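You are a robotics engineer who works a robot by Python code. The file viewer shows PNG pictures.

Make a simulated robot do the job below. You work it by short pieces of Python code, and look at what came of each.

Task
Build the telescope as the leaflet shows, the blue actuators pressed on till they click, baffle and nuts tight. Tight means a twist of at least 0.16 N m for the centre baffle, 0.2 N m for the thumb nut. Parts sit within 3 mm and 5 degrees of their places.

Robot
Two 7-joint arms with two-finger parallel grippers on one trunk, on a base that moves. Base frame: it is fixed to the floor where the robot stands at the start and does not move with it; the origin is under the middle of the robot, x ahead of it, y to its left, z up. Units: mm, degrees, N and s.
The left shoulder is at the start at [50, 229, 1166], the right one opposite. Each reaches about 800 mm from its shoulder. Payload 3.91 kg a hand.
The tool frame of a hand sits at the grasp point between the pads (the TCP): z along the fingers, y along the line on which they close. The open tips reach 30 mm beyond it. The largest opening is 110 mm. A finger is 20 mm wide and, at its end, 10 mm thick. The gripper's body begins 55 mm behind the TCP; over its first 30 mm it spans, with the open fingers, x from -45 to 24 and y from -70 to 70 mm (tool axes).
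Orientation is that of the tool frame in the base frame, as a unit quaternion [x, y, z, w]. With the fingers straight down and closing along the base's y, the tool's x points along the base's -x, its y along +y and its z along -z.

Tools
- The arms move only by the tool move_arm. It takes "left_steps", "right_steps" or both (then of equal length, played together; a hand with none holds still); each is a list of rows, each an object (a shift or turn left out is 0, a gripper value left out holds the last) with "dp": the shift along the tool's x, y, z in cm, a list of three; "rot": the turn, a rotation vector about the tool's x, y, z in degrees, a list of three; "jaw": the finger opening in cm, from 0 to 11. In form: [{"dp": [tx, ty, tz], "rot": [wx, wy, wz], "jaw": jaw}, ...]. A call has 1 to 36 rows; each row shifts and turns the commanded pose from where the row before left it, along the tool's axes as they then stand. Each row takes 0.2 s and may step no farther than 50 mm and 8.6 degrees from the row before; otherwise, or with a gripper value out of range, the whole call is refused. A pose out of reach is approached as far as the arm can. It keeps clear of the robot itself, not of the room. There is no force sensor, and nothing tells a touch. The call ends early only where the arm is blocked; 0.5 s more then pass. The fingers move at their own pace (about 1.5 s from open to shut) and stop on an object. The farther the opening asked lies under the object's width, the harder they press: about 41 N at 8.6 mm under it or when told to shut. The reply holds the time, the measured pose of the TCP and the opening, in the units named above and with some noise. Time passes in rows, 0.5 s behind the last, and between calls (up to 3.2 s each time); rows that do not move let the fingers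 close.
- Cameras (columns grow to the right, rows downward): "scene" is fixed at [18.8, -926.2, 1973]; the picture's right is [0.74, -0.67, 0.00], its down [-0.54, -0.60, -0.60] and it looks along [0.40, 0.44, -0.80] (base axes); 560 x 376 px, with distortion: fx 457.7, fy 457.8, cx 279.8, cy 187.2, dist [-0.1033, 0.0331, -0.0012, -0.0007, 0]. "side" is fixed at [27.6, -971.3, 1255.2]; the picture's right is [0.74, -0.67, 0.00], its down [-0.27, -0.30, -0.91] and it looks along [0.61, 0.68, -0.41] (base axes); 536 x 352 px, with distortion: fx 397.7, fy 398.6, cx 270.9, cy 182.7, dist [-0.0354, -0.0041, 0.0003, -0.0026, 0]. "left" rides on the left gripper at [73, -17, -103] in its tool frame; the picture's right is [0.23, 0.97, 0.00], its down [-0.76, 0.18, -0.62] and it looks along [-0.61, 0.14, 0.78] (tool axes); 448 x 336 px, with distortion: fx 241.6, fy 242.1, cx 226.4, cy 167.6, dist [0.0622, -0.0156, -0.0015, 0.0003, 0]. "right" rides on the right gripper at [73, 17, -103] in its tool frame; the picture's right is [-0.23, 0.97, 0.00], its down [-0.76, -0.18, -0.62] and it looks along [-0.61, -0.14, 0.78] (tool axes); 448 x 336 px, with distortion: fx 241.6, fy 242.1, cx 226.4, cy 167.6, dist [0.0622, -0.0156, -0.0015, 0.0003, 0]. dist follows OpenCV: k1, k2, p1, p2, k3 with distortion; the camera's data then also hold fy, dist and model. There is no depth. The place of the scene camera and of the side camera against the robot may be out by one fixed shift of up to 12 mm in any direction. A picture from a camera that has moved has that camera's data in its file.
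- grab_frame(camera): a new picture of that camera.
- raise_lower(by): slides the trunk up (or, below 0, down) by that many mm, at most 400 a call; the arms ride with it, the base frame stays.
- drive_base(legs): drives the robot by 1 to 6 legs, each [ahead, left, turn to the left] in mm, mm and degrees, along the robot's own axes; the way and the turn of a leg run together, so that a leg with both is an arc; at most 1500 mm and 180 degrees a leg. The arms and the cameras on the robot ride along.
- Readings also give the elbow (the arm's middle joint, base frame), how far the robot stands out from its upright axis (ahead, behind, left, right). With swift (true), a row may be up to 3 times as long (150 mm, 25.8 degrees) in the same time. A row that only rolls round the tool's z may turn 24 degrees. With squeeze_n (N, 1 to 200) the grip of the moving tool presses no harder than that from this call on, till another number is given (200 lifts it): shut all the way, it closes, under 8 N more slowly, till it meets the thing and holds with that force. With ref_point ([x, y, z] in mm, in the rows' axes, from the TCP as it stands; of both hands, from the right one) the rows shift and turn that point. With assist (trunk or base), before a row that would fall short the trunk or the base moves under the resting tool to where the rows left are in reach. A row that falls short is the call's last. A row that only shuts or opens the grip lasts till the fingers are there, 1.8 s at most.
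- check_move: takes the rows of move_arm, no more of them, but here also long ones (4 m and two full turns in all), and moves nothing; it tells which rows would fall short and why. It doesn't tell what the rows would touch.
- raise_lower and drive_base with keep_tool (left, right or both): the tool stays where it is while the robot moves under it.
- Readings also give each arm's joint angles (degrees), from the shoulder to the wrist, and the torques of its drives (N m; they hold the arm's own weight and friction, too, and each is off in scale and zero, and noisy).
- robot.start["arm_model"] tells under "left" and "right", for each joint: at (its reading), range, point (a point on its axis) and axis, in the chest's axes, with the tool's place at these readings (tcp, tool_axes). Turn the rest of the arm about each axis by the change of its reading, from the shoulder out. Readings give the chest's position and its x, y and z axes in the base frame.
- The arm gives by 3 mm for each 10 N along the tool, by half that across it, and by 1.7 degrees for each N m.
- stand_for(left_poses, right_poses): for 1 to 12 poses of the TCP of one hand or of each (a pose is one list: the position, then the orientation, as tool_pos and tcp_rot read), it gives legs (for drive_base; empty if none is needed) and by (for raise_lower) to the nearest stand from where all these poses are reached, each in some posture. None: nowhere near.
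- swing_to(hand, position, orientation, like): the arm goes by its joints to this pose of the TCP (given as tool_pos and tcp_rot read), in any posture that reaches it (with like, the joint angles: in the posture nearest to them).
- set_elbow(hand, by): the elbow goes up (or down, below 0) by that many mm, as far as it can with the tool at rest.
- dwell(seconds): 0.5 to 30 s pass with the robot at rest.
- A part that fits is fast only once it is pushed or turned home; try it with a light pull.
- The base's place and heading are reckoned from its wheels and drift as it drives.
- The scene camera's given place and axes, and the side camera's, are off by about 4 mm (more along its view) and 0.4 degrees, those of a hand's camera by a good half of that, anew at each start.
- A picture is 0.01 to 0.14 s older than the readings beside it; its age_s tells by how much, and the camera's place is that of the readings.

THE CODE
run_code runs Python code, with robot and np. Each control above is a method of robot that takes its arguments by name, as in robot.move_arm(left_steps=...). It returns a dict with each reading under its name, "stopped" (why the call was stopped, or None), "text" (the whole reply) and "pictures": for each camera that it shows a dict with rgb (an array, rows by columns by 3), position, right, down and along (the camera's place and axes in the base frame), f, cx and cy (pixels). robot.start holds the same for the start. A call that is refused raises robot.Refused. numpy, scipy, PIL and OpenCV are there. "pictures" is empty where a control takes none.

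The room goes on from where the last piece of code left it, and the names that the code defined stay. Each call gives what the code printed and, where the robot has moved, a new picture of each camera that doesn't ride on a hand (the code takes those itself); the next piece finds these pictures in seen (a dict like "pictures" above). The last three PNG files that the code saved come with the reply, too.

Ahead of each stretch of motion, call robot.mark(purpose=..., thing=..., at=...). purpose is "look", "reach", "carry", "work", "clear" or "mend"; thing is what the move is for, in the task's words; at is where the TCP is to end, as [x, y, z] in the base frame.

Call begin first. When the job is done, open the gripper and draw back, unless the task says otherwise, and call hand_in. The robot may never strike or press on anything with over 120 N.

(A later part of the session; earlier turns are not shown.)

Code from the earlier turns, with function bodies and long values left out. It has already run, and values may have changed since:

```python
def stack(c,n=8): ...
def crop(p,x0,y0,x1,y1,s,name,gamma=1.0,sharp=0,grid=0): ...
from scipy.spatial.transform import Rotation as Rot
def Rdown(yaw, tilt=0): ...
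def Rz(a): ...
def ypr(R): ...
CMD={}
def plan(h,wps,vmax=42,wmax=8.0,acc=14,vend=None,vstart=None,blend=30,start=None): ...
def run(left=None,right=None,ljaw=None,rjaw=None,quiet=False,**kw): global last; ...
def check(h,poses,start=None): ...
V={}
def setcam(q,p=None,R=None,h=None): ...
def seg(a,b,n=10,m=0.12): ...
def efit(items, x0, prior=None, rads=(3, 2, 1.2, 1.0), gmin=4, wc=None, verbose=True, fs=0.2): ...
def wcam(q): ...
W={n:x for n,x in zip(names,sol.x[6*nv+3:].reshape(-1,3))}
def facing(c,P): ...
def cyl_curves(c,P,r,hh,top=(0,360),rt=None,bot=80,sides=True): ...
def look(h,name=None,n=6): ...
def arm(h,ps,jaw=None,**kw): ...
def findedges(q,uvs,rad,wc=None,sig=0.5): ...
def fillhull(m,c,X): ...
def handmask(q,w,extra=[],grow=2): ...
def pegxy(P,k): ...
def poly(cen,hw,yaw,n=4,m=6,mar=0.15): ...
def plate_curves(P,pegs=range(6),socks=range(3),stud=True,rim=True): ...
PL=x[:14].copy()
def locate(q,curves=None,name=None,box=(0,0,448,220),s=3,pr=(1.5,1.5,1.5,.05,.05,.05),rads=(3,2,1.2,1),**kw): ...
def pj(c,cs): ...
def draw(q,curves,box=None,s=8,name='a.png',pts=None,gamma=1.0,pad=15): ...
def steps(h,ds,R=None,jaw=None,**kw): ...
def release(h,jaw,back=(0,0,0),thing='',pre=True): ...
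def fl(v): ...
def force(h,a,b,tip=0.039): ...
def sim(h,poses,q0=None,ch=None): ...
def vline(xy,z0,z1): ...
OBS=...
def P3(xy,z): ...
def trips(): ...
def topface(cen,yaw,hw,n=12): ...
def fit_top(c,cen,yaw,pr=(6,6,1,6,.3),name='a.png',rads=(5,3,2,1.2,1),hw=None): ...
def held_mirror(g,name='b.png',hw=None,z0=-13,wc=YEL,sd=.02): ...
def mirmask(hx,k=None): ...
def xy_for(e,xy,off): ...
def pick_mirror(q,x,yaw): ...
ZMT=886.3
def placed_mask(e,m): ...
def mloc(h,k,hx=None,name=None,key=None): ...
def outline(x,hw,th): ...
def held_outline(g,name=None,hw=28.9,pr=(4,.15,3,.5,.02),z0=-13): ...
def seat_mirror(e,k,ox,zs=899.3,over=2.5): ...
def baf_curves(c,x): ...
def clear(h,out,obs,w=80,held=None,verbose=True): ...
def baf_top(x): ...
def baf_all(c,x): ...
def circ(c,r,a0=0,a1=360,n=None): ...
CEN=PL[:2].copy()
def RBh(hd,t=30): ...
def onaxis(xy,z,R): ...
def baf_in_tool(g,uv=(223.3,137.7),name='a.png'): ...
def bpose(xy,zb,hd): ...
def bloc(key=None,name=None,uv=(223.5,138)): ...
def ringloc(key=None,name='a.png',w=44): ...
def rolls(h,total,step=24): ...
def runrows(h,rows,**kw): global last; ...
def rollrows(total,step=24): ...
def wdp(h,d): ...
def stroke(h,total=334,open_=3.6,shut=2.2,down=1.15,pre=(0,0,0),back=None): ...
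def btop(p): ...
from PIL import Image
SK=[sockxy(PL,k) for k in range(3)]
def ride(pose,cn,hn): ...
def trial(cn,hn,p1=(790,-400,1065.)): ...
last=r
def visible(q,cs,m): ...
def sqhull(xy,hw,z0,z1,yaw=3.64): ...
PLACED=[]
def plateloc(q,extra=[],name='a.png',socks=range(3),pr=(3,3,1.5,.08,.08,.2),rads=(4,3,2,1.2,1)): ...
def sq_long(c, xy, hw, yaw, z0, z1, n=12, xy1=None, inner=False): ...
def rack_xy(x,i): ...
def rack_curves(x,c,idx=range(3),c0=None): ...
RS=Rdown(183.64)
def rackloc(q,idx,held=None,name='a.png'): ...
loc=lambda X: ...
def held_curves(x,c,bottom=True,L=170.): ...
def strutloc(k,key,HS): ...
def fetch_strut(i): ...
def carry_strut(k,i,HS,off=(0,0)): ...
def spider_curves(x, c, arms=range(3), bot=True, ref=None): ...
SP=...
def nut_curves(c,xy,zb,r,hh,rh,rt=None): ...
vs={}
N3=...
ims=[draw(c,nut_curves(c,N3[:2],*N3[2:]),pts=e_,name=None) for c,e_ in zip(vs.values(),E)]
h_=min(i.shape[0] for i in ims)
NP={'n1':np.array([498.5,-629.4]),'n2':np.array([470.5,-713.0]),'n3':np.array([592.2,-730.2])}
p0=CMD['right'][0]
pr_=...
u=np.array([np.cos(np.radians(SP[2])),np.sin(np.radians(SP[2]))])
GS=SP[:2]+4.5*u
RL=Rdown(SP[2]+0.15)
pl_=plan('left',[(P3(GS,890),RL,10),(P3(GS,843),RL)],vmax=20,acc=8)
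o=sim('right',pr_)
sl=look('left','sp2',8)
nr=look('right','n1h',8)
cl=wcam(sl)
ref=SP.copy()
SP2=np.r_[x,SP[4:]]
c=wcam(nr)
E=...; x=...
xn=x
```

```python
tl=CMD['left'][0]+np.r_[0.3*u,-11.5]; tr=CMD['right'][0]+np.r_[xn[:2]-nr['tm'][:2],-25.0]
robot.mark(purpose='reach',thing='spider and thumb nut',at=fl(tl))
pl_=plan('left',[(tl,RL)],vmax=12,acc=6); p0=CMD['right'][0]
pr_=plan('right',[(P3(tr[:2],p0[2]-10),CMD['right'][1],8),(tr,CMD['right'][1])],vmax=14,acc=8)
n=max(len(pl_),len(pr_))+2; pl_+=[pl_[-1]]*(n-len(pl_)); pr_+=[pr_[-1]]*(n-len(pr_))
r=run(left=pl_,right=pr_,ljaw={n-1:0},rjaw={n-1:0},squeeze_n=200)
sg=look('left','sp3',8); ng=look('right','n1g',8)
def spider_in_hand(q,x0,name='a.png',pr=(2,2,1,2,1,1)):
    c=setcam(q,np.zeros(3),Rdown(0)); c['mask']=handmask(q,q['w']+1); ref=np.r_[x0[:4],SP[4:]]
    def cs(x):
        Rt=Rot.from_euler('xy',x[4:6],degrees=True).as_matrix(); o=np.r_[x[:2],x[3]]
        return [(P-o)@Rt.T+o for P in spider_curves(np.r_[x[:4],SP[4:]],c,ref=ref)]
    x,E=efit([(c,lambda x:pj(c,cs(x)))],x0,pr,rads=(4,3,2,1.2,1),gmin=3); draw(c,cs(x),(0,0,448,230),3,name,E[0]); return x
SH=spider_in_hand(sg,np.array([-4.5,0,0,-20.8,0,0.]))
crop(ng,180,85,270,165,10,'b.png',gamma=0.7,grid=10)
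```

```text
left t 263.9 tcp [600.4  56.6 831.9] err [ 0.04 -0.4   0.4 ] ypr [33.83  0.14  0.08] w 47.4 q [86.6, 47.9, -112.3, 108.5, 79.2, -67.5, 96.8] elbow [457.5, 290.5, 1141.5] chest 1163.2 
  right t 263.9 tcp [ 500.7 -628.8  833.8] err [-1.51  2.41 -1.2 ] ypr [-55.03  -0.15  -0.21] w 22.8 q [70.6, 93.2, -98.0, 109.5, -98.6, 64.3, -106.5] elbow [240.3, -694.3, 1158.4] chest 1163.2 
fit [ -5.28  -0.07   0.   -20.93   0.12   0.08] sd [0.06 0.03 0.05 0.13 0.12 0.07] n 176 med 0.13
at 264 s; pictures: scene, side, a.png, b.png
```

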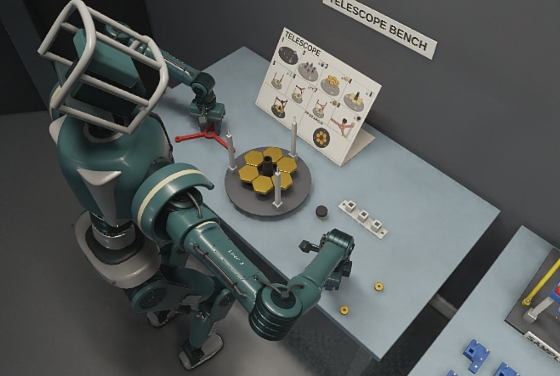

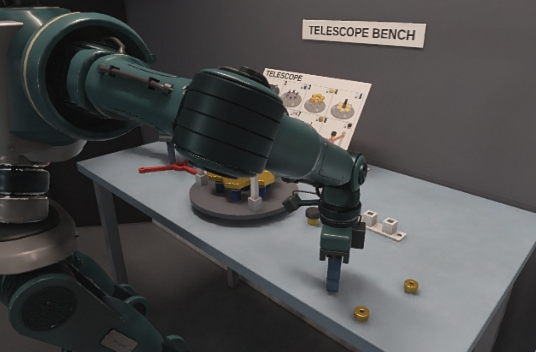

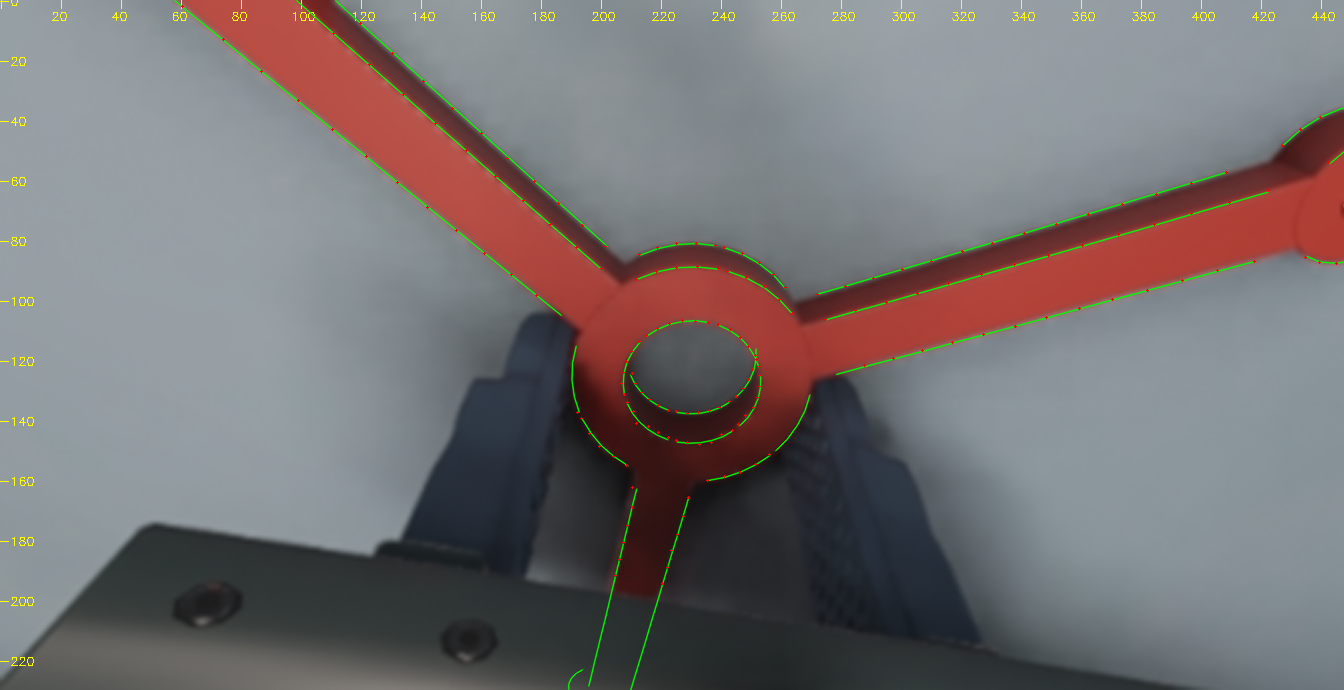

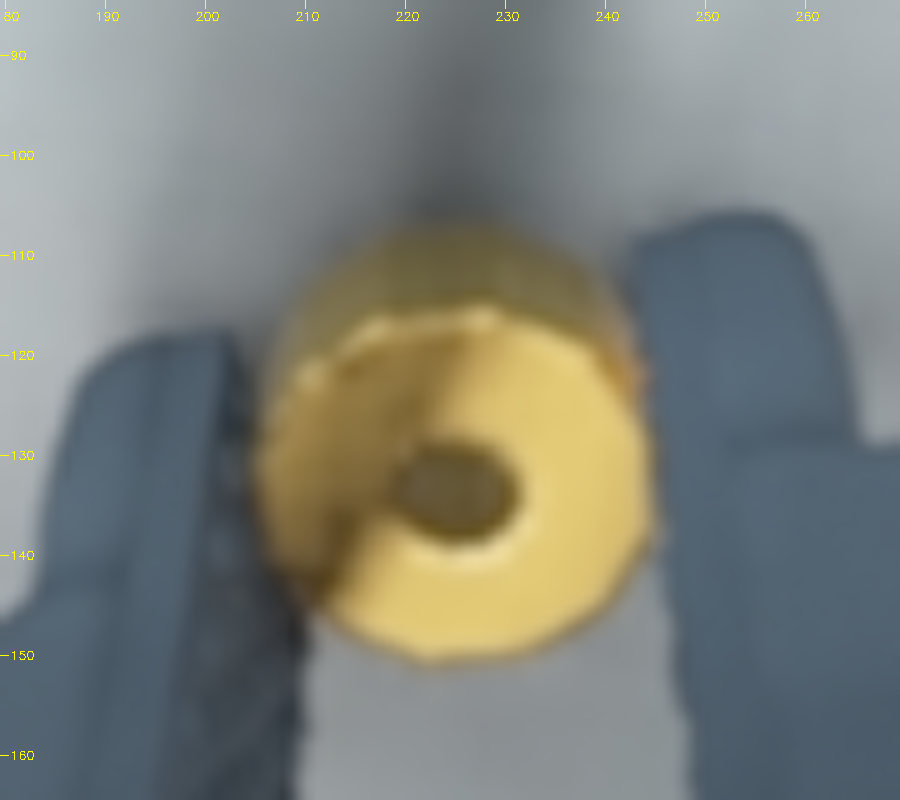

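```python
RT=Rdown(3.64); ut=np.array([np.cos(np.radians(3.64)),np.sin(np.radians(3.64))])
tgt=P3(CEN+5.3*ut,1027.2+8+12+20.9); p0=CMD['left'][0]
ps=plan('left',[(P3(p0[:2],1100),RL,80),(P3(tgt[:2],1098),RT,20),(tgt,RT)],vmax=38,acc=10,vend=4)
print(check('left',ps)); o=sim('left',ps); clear('left',o,OBS,w=48)
# clearance of the held spider
spp=np.vstack([seg([-5.3,0,0],[-5.3+115*np.cos(a),115*np.sin(a),0],20,0) for a in np.radians([0,120,240])])
spp=np.vstack([spp+[0,0,-21],spp+[0,0,-33]])
for p,R in ps:
    X=p+(R@Rdown(0)@spp.T).T; print(np.round(p),round(min(np.linalg.norm(X[:,None]-OBS[k][0][None],axis=2).min()-OBS[k][1] for k in ('struts','baffle','mirrors','leaflet'))),end='; ')
```

```text
every row is in reach
{'struts': (60, 'fing', 13), 'leaflet': (179, 'fing', 0), 'baffle': (94, 'fing', 18), 'mirrors': (149, 'cam', 0)} joint margins [57. 20. 35. 29. 53. 21. 75.] end q [107.  -3. -94.  77. 108. -90.  83.] elbow [ 532.   38. 1254.]
[600.  57. 841.] 112; [600.  57. 861.] 107; [600.  57. 890.] 100; [600.  57. 927.] 100; [600.  57. 964.] 110; [ 600.   57. 1001.] 111; [ 600.   56. 1039.] 110; [ 601.   43. 1073.] 101; [ 601.   13. 1094.] 80; [ 602.  -24. 1099.] 61; [ 602.  -61. 1099.] 55; [ 603.  -99. 1099.] 56; [ 603. -136. 1099.] 60; [ 604. -173. 1099.] 46; [ 605. -208. 1098.] 35; [ 605. -235. 1098.] 32; [ 605. -252. 1089.] 22; [ 605. -253. 1075.] 8; [ 605. -253. 1068.] 1;
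at 264 s; pictures: scene, side
```

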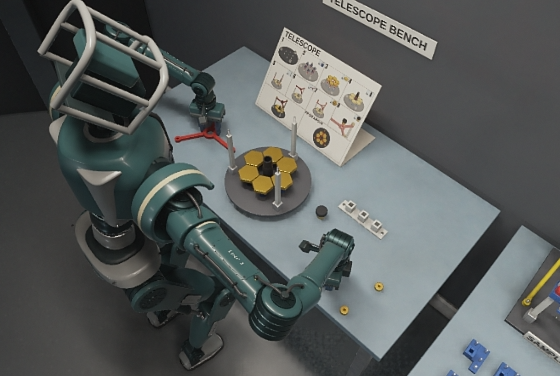

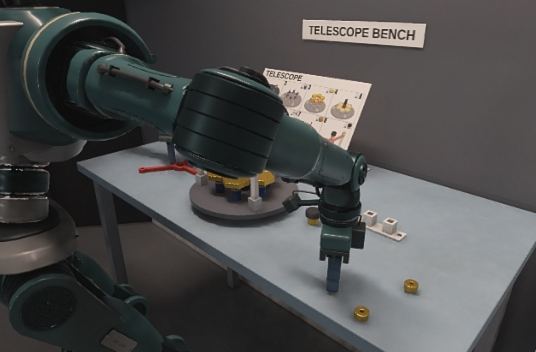

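```python
robot.mark(purpose='carry',thing='spider',at=fl(P3(tgt[:2],1036)))
r=arm('left',ps)
se=look('left','sp4',10)
SH=spider_in_hand(se,SH,'b.png')
crop(se,0,0,448,230,3,'a.png',grid=20)
```

```text
left t 268.1 tcp [ 602.9 -253.8 1067.2] err [-2.4  -0.57 -0.9 ] ypr [ 3.78 -0.11  0.23] w 47.4 q [107.3, -3.6, -93.2, 77.0, 107.8, -90.2, 83.5] elbow [532.9, 40.0, 1252.8] chest 1162.9 
fit [ -5.23  -0.06  -0.13 -20.92  -0.23  -0.07] sd [0.06 0.03 0.04 0.13 0.13 0.08] n 173 med 0.16
at 268 s; pictures: scene, side, b.png, a.png
```

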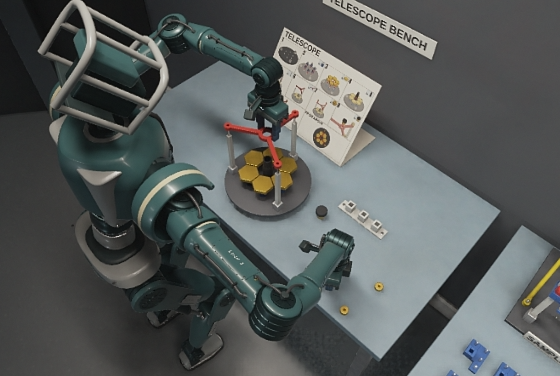

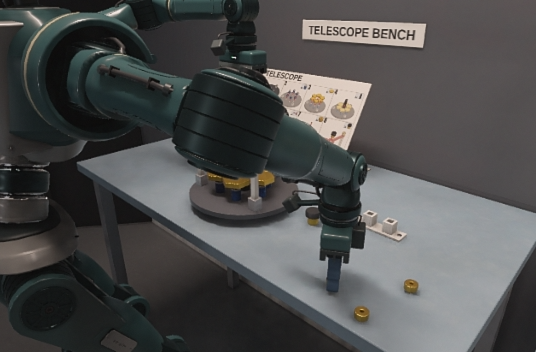

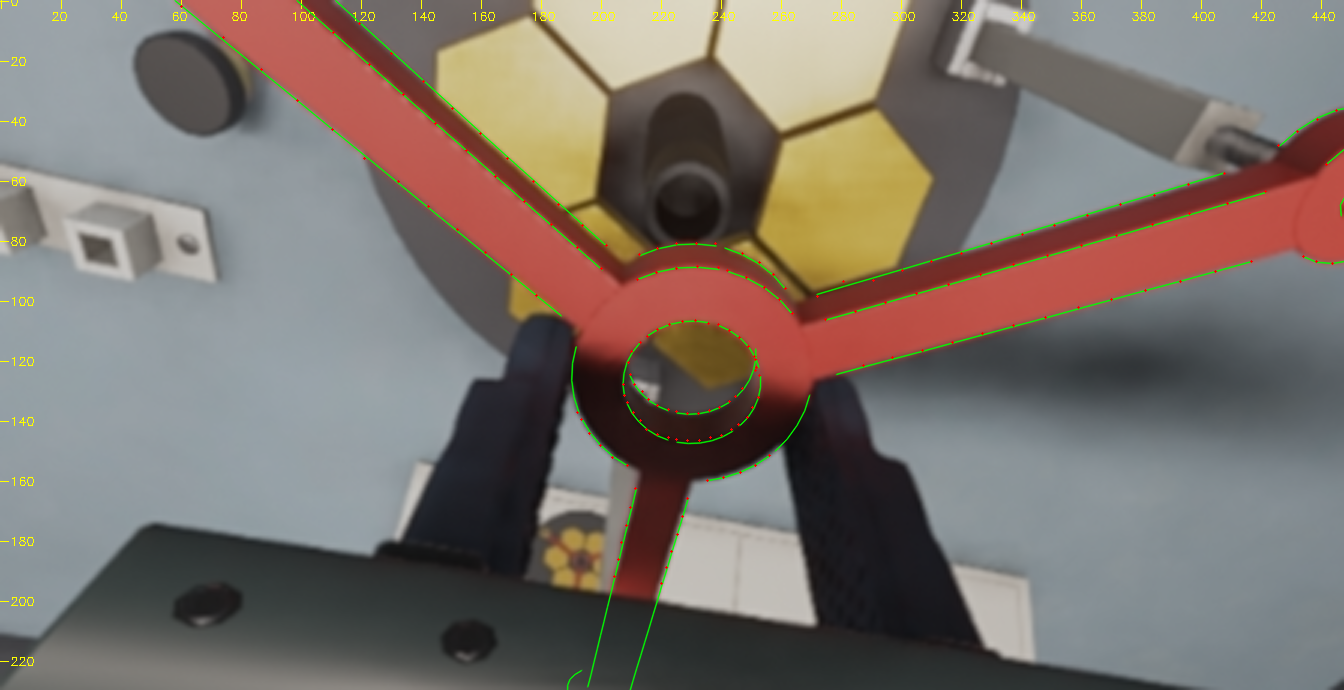

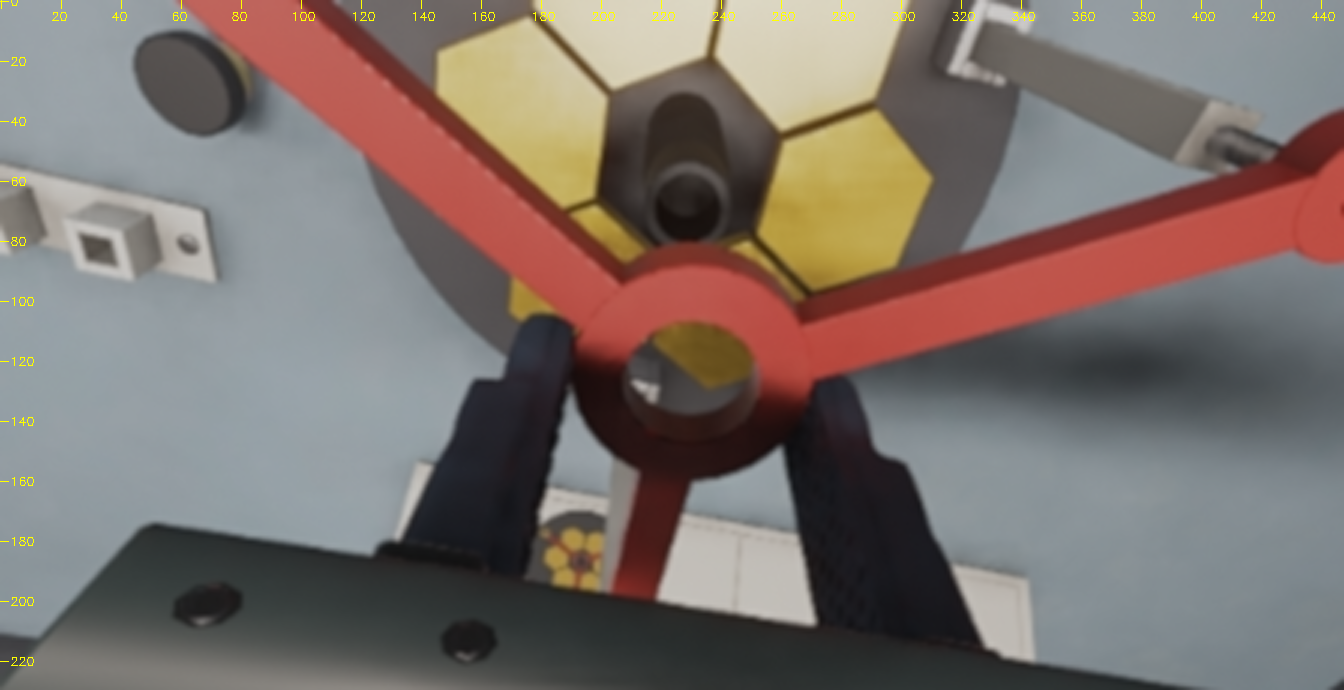

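```python
def spider_hulls(cen,yaw,zt,zb):
    hs=[np.vstack([circ(P3(cen,zt),24),circ(P3(cen,zb),24)])]
    for k in range(3):
        a=np.radians(yaw+120*k); u=np.array([np.cos(a),np.sin(a)]); v=np.array([-u[1],u[0]])
        for s0,s1 in ((0,40),(40,80),(80,115)):
            hs.append(np.array([np.r_[cen+u*s+v*t,z] for s in (s0,s1) for t in (-6,6) for z in (zt,zb)]))
        hs.append(np.vstack([circ(P3(cen+115*u,zt),11),circ(P3(cen+115*u,zb),11)]))
    return hs
def strut_curves(c,k,xy1=None,z1=1003.2,top=True):
    cs=sq_long(c,SK[k],6,3.64,833.2,z1,n=24,xy1=xy1,inner=True); cs=[u[4:] for u in cs]
    if top: cs+=poly(P3(SK[k] if xy1 is None else xy1,z1),6,3.64,m=5)
    return cs
def leftloc(q,SH,name='a.png'):
    ex=[(Rdown(0)@H.T).T for H in spider_hulls(SH[:2],SH[2],SH[3],SH[3]-12)]
    m=handmask(q,q['w']+1,ex); cw=wcam(q); q['mask']=m.copy(); mb=m.copy()
    fillhull(mb,cw,np.vstack([circ(P3(CEN,880),15),circ(P3(CEN,933),16.5)]))
    for k in PLACED: fillhull(mb,cw,sqhull(SK[k],8,861,1003))
    m2=placed_mask(q,mb); m3=m2.copy()
    for k in range(3): fillhull(m3,cw,sqhull(SK[k],13,833,863))
    cs=visible(q,plate_curves(PL,pegs=[],socks=[],stud=False),m3)+visible(q,[u for k in range(3) for u in poly(P3(SK[k],860.9),11,3.64)],m2)
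    mc=visible(q,[e for k in range(6) for e in topface(P3(pegxy(PL,k),ZMT),33.64,28.4,8)],mb)
    sc=visible(q,[u for k in range(3) for u in strut_curves(cw,k)],m)
    out=[]
    for nm,C in (('plate+mirrors',cs+mc),('all',cs+mc+sc)):
        print(nm); locate(q,C,name=name,pr=(3,3,2,.1,.1,.2),rads=(4,3,2,1.2,1))
        Wd=lambda X:q['vp']+(q['vR']@Rdown(0)@np.asarray(X).T).T
        cen=Wd(np.r_[SH[:2],SH[3]-12]); eyes=[Wd(np.r_[SH[:2]+115*np.array([np.cos(a),np.sin(a)]),SH[3]-12]) for a in np.radians(SH[2]+120*np.arange(3))]
        print('  centre',cen,'CEN-centre',CEN-cen[:2],'yaw',ypr(q['vR'])[0]+SH[2]); print('  stud-eye',[np.round(SK[k]-eyes[k][:2],2) for k in range(3)],[round(e_[2],1) for e_ in eyes])
    return cen,eyes
cen,eyes=leftloc(se,SH)
c=dict(se['cam']); c['mask']=se['mask']
x,E=efit([(c,lambda x:pj(c,strut_curves(c,1,x[:2],x[2])))],np.r_[SK[1],1003.2],[2,2,.5],rads=(3,2,1),gmin=2); print(x[:2]-SK[1]); draw(c,strut_curves(c,1,x[:2],x[2]),(310,0,448,90),9,'b.png',E[0])
```

```text
plate+mirrors
fit [ 0.25 -0.99  0.23  0.03  0.12 -0.56] sd [0.34 0.28 0.19 0.05 0.07 0.03] n 149 med 0.11
visual tcp [ 604.32 -255.1  1067.55] [ 3.3  -0.18  0.39] cmd-visual [0.99 1.86 0.55]
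  centre [ 598.98 -255.24 1034.65] CEN-centre [1.03 1.67] yaw 3.1729838445490812
  stud-eye [array([0.95, 2.6 ]), array([0.26, 1.13]), array([1.89, 1.27])] [np.float64(1034.3), np.float64(1035.5), np.float64(1034.2)]
all
fit [-0.24 -1.02  0.28  0.02  0.03 -0.45] sd [0.13 0.19 0.11 0.03 0.03 0.02] n 235 med 0.17
visual tcp [ 603.96 -255.01 1067.71] [ 3.4  -0.09  0.38] cmd-visual [1.34 1.78 0.39]
  centre [ 598.67 -255.17 1034.8 ] CEN-centre [1.34 1.6 ] yaw 3.2774068910906506
  stud-eye [array([1.27, 2.32]), array([0.75, 1.18]), array([2.  , 1.29])] [np.float64(1034.6), np.float64(1035.5), np.float64(1034.2)]
fit [ 536.36 -157.97 1003.38] sd [0.04 0.29 0.43] n 74 med 0.31
[ 0.04 -0.12]
at 268 s; pictures: a.png, b.png
```

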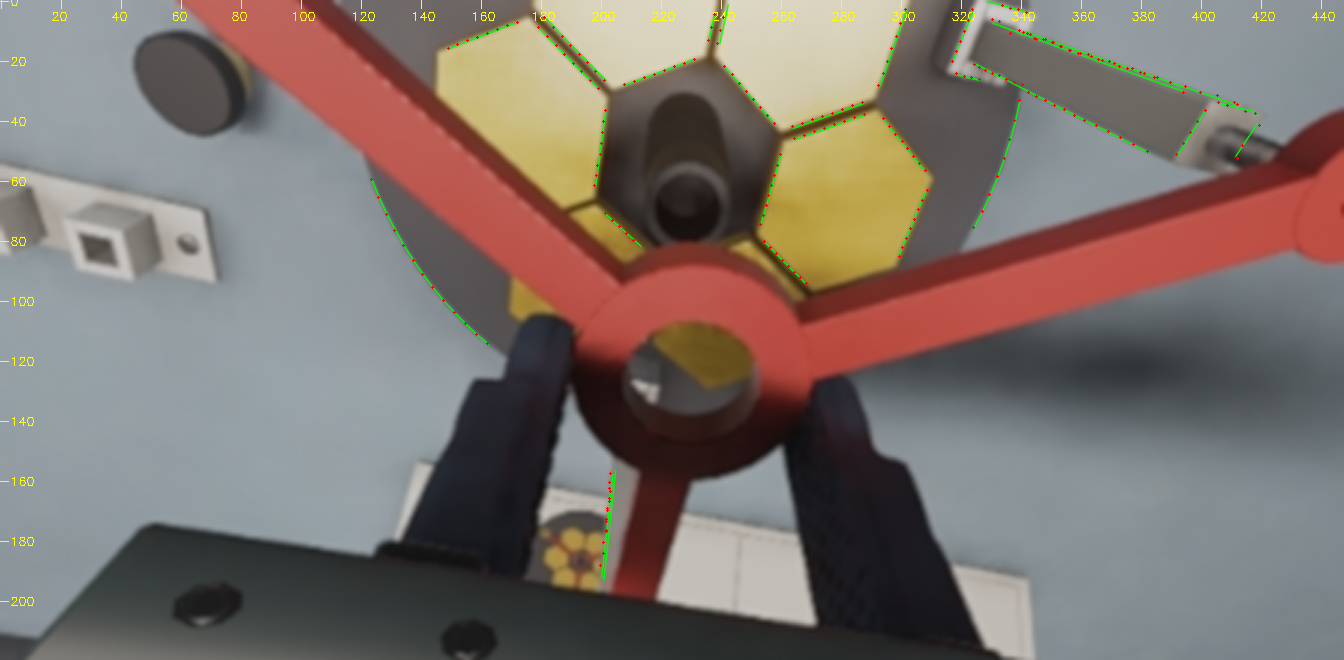

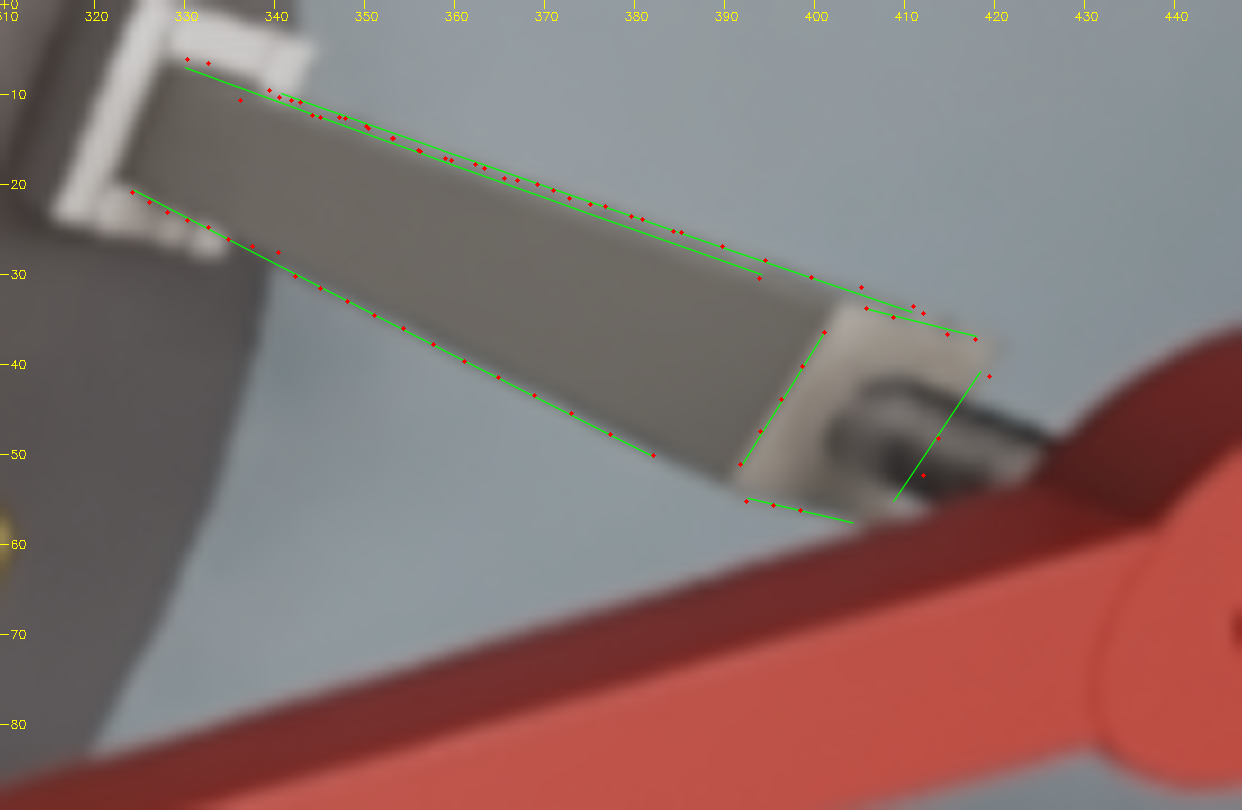

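```python
a0=dict(last); d=CEN-cen[:2]; RT2=Rdown(3.64+0.37)
r=steps('left',[np.r_[d*0.8,-1.5],np.r_[d*0.2,-2.5],(0,0,-2.5),(0,0,-2.5),(0,0,-2.5),(0,0,-2.5)],R=RT2)
print(force('left',a0,r,0.03))
s2=look('left','sp5',8); SH2=spider_in_hand(s2,SH,'b.png',pr=(2,2,1,2,3,3)); cen2,eyes2=leftloc(s2,SH2)
```

```text
left t 269.5 tcp [ 605.3 -253.2 1054. ] err [-1.34 -1.56 -0.1 ] ypr [ 3.78 -0.11  0.23] w 47.4 q [105.9, -3.2, -94.1, 77.8, 106.6, -89.0, 83.8] elbow [531.9, 36.8, 1245.4] chest 1162.9 
(array([-0.75, -0.57, -0.64]), array([-0.31, -0.62,  0.  ,  0.2 ,  0.07, -0.08,  0.  ]))
fit [ -5.19  -0.07  -0.11 -20.94  -0.16  -0.14] sd [0.07 0.03 0.04 0.13 0.13 0.08] n 175 med 0.18
plate+mirrors
fit [-0.51 -0.47 -0.38 -0.02  0.1  -0.52] sd [0.33 0.25 0.17 0.05 0.07 0.03] n 146 med 0.11
visual tcp [ 605.68 -253.65 1053.35] [ 3.33 -0.17  0.37] cmd-visual [0.96 2.01 0.75]
  centre [ 600.39 -253.81 1020.43] CEN-centre [-0.38  0.24] yaw 3.224755738408624
  stud-eye [array([-0.45,  1.07]), array([-1.06, -0.24]), array([ 0.38, -0.11])] [np.float64(1020.1), np.float64(1021.3), np.float64(1020.0)]
all
fit [-0.7  -0.23 -0.07 -0.09  0.08 -0.39] sd [0.13 0.17 0.1  0.03 0.03 0.02] n 233 med 0.19
visual tcp [ 605.47 -253.35 1053.66] [ 3.47 -0.15  0.3 ] cmd-visual [1.17 1.72 0.44]
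  centre [ 600.2  -253.57 1020.74] CEN-centre [-0.18 -0.  ] yaw 3.36353916326497
  stud-eye [array([-0.24,  0.55]), array([-0.63, -0.33]), array([ 0.32, -0.23])] [np.float64(1020.4), np.float64(1021.4), np.float64(1020.4)]
at 270 s; pictures: scene, side, b.png, a.png
```

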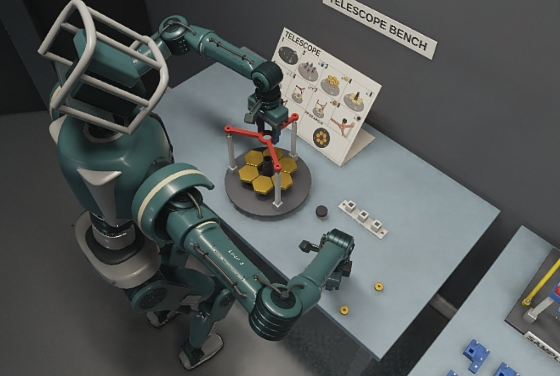

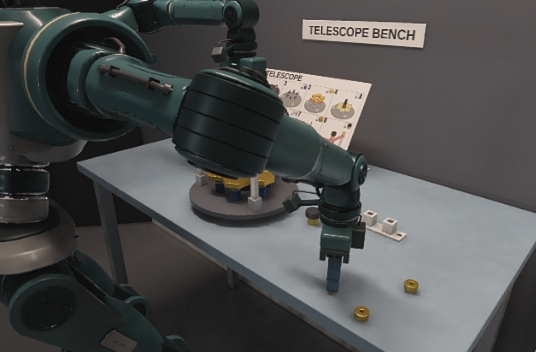

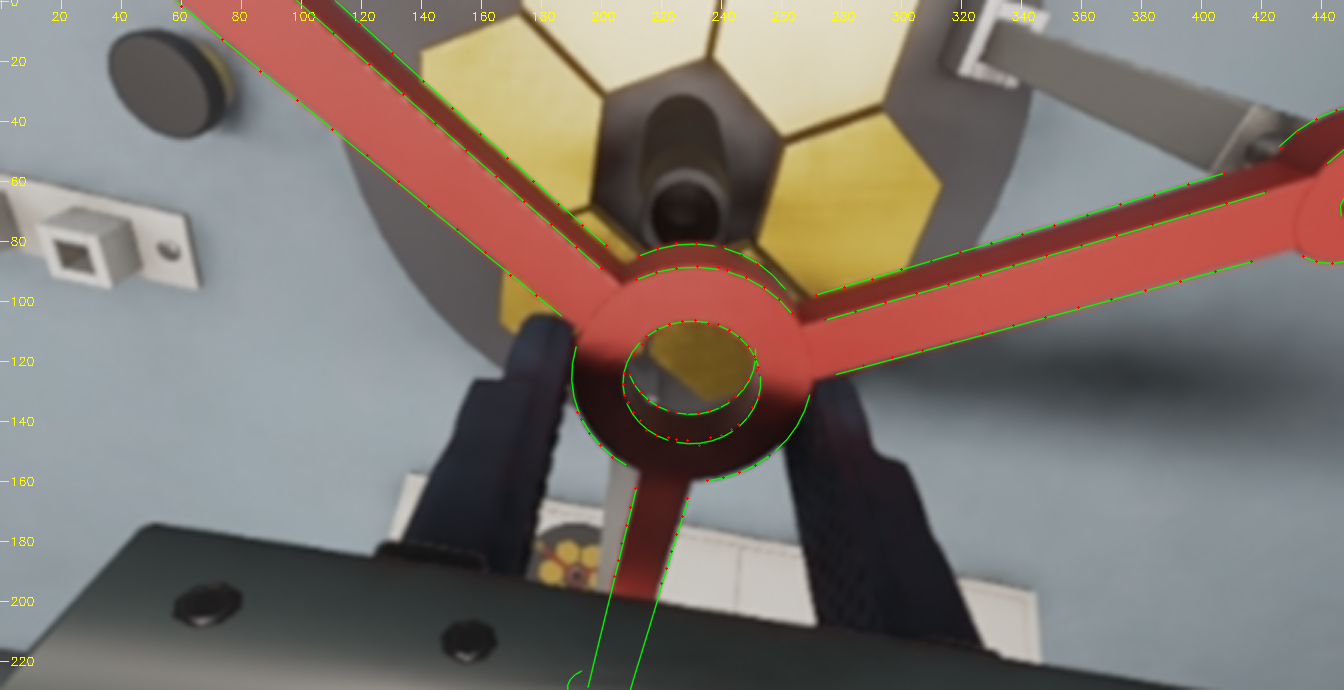

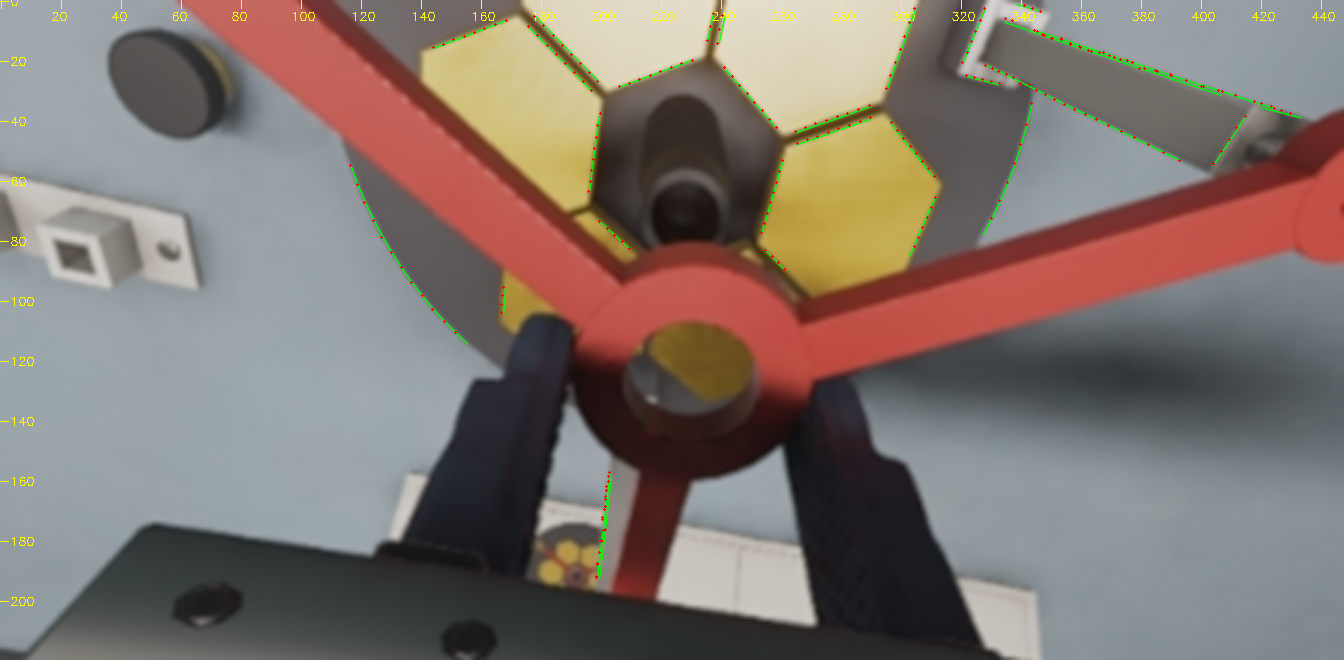

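```python
r=steps('left',[(0,0,-4),(0,0,-5),(0,0,-4.5),(0,0,-3.2),(0,0,-2.3)],R=Rdown(3.64+0.55))
print(force('left',a0,r,0.03))
s3=look('left','sp6',8); SH3=spider_in_hand(s3,SH,'b.png',pr=(2,2,1,2,3,3)); cen3,eyes3=leftloc(s3,SH3)
sc=stack('scene',6); crop(sc,200,90,330,230,7,'c.png')
```

```text
left t 271.2 tcp [ 605.  -252.7 1035.5] err [-1.64 -1.06  0.4 ] ypr [4.13 0.   0.11] w 47.4 q [104.2, -3.0, -95.1, 78.8, 105.1, -87.3, 84.6] elbow [536.7, 39.9, 1236.5] chest 1163.0 
(array([ 0.28,  0.26, -5.4 ]), array([-2.02, -0.3 , -1.63,  0.17,  0.  , -0.18, -0.08]))
fit [ -5.26  -0.05  -0.11 -20.84  -0.16  -0.14] sd [0.06 0.03 0.04 0.12 0.13 0.07] n 172 med 0.16
plate+mirrors
fit [-0.03 -1.06 -0.14  0.02  0.14 -0.34] sd [0.3  0.23 0.15 0.05 0.07 0.03] n 143 med 0.13
visual tcp [ 605.37 -253.47 1036.27] [ 3.64 -0.12  0.18] cmd-visual [ 1.27  1.83 -1.17]
  centre [ 600.05 -253.75 1003.45] CEN-centre [-0.04  0.18] yaw 3.52356246170837
  stud-eye [array([-0.08,  0.41]), array([-0.22,  0.03]), array([0.18, 0.1 ])] [np.float64(1003.2), np.float64(1003.9), np.float64(1003.3)]
all
fit [ 0.73 -0.63  0.11 -0.07  0.31 -0.34] sd [0.12 0.19 0.12 0.04 0.03 0.02] n 219 med 0.15
visual tcp [ 605.82 -253.19 1036.27] [ 3.64 -0.3   0.1 ] cmd-visual [ 0.82  1.56 -1.17]
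  centre [ 600.41 -253.53 1003.46] CEN-centre [-0.4  -0.04] yaw 3.5297488289908743
  stud-eye [array([-0.43,  0.18]), array([-0.57, -0.18]), array([-0.19, -0.11])] [np.float64(1002.9), np.float64(1003.9), np.float64(1003.6)]
at 271 s; pictures: scene, side, b.png, a.png, c.png
```

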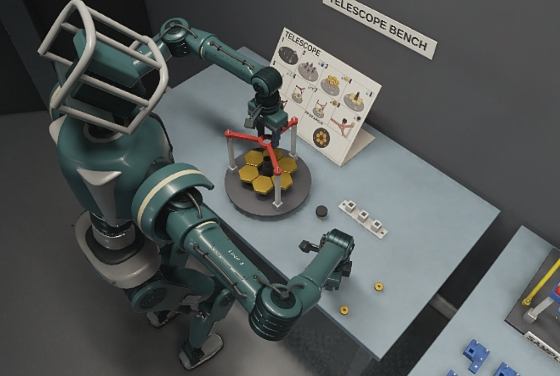

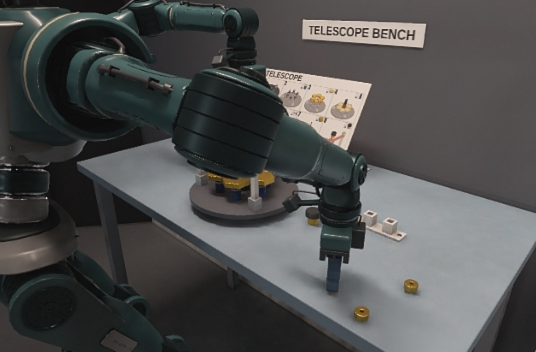

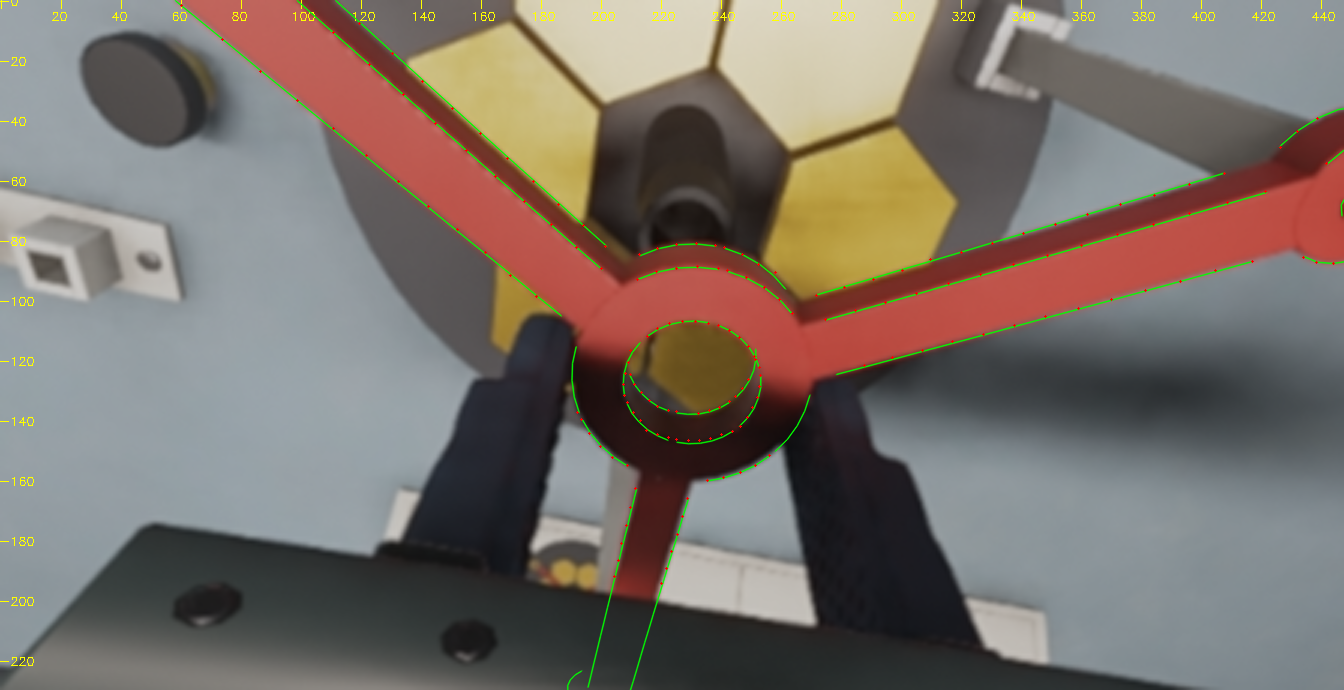

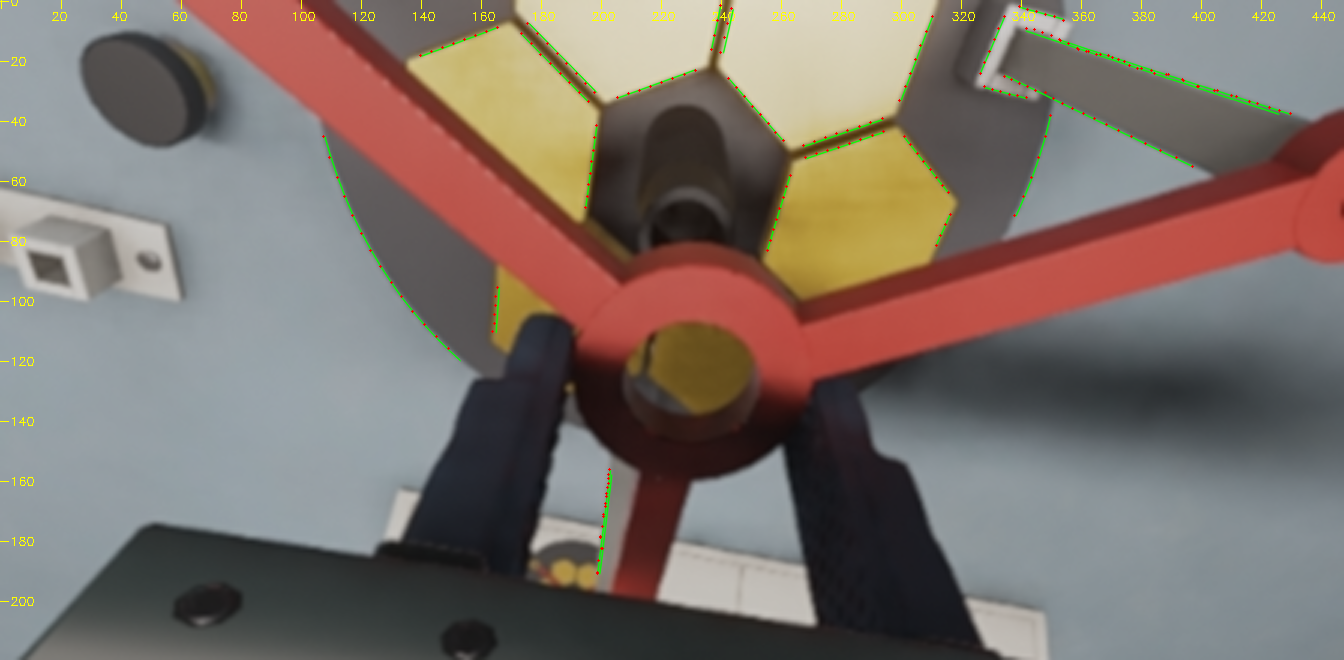

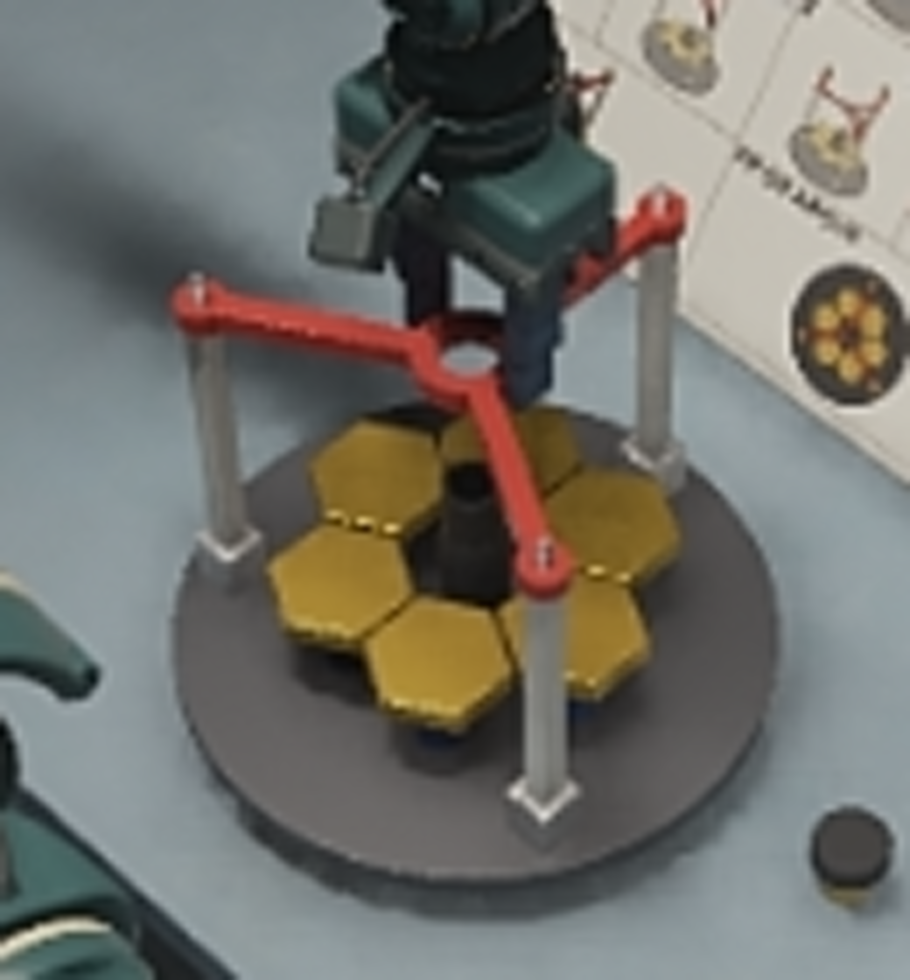

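```python
def nut12(c,P,yaw,dm,bot=True,ref=None,sides=None):
    # P: centre of the top; dm: top apothem, hole radius, height, body apothem
    cs=poly(P,dm[0],yaw,12,3,0.25)+[circ(P,dm[1],0,340,18)]
    if bot:
        a=facing(c,P if ref is None else ref[0]); y0=yaw if ref is None else ref[1]
        for j,e_ in enumerate(poly(np.array(P)-[0,0,dm[2]],dm[3],yaw,12,3,0.25)):
            n=y0+30*(j+1)
            if abs((n-a+180)%360-180)<46: cs.append(e_)
    return cs
ch=setcam(nr,np.zeros(3),Rdown(0)); cg=setcam(ng,np.zeros(3),Rdown(0)); ch['mask']=None; cg['mask']=None
def best_yaw(c,P,dm):
    res=[]
    for y in range(0,30,3):
        x,E=efit([(c,lambda x:pj(c,nut12(c,x,y,dm,False)))],P,[2,2,.05],rads=(3,1.5,1),gmin=3,verbose=False)
        U,N,S=findedges(c,pj(c,nut12(c,x,y,dm,False)),1); r_=np.abs(((np.vstack(pj(c,nut12(c,x,y,dm,False)))-U)*N).sum(1))[S>3]; res.append((r_.mean(),y,x))
    return min(res,key=lambda t:t[0])
dm=np.array([11.0,3.9,13.5,12.])
Rr=Rz(305).T; Ph=Rr@(np.r_[xn[:2],813.2]-nr['tm']); bh=best_yaw(ch,Ph,dm); bg=best_yaw(cg,np.array([0,0,-19.7]),dm); print(bh,bg)
mv=Rr@(np.array(ng['cmd'][0])-np.array(nr['cmd'][0])); print('moved',mv,Rr@(ng['tm']-nr['tm']))
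def fh(x): return pj(ch,nut12(ch,x[:3],x[3],np.r_[x[8:11],12],ref=(bh[2],bh[1])))
def fg(x): return pj(cg,nut12(cg,x[:3]-mv+x[4:7],x[7],np.r_[x[8:11],12],ref=(bg[2],bg[1])))
x,E=efit([(ch,fh),(cg,fg)],np.r_[bh[2],bh[1],0,0,0,bg[1],dm[:3]],[3,3,1.5,5,.5,1,.6,5,1,1,2],rads=(2,1.2,1),gmin=3)
NH=np.r_[x[:3]-mv+x[4:7],x[7]]; DM=np.r_[x[8:11],12]; print(NH,DM)
draw(ch,nut12(ch,x[:3],x[3],DM),pts=E[0],name='a.png',gamma=0.7); draw(cg,nut12(cg,NH[:3],NH[3],DM),pts=E[1],name='b.png',gamma=0.7)
```

```text
(np.float64(0.12195659239690884), 21, array([  3.56,   2.28, -44.48])) (np.float64(0.29334774142393777), 18, array([ -0.91,  -0.23, -19.7 ]))
moved [  3.61   2.   -25.  ] [  4.39   3.65 -24.23]
fit [  4.     2.21 -45.37  21.54  -0.23  -0.65  -1.02  20.74  11.09   3.91  10.47] sd [0.68 0.13 1.32 1.13 0.19 0.07 0.35 1.31 0.1  0.05 0.4 ] n 123 med 0.12
[  0.16  -0.44 -21.39  20.74] [11.09  3.91 10.47 12.  ]
at 271 s; pictures: a.png, b.png
```

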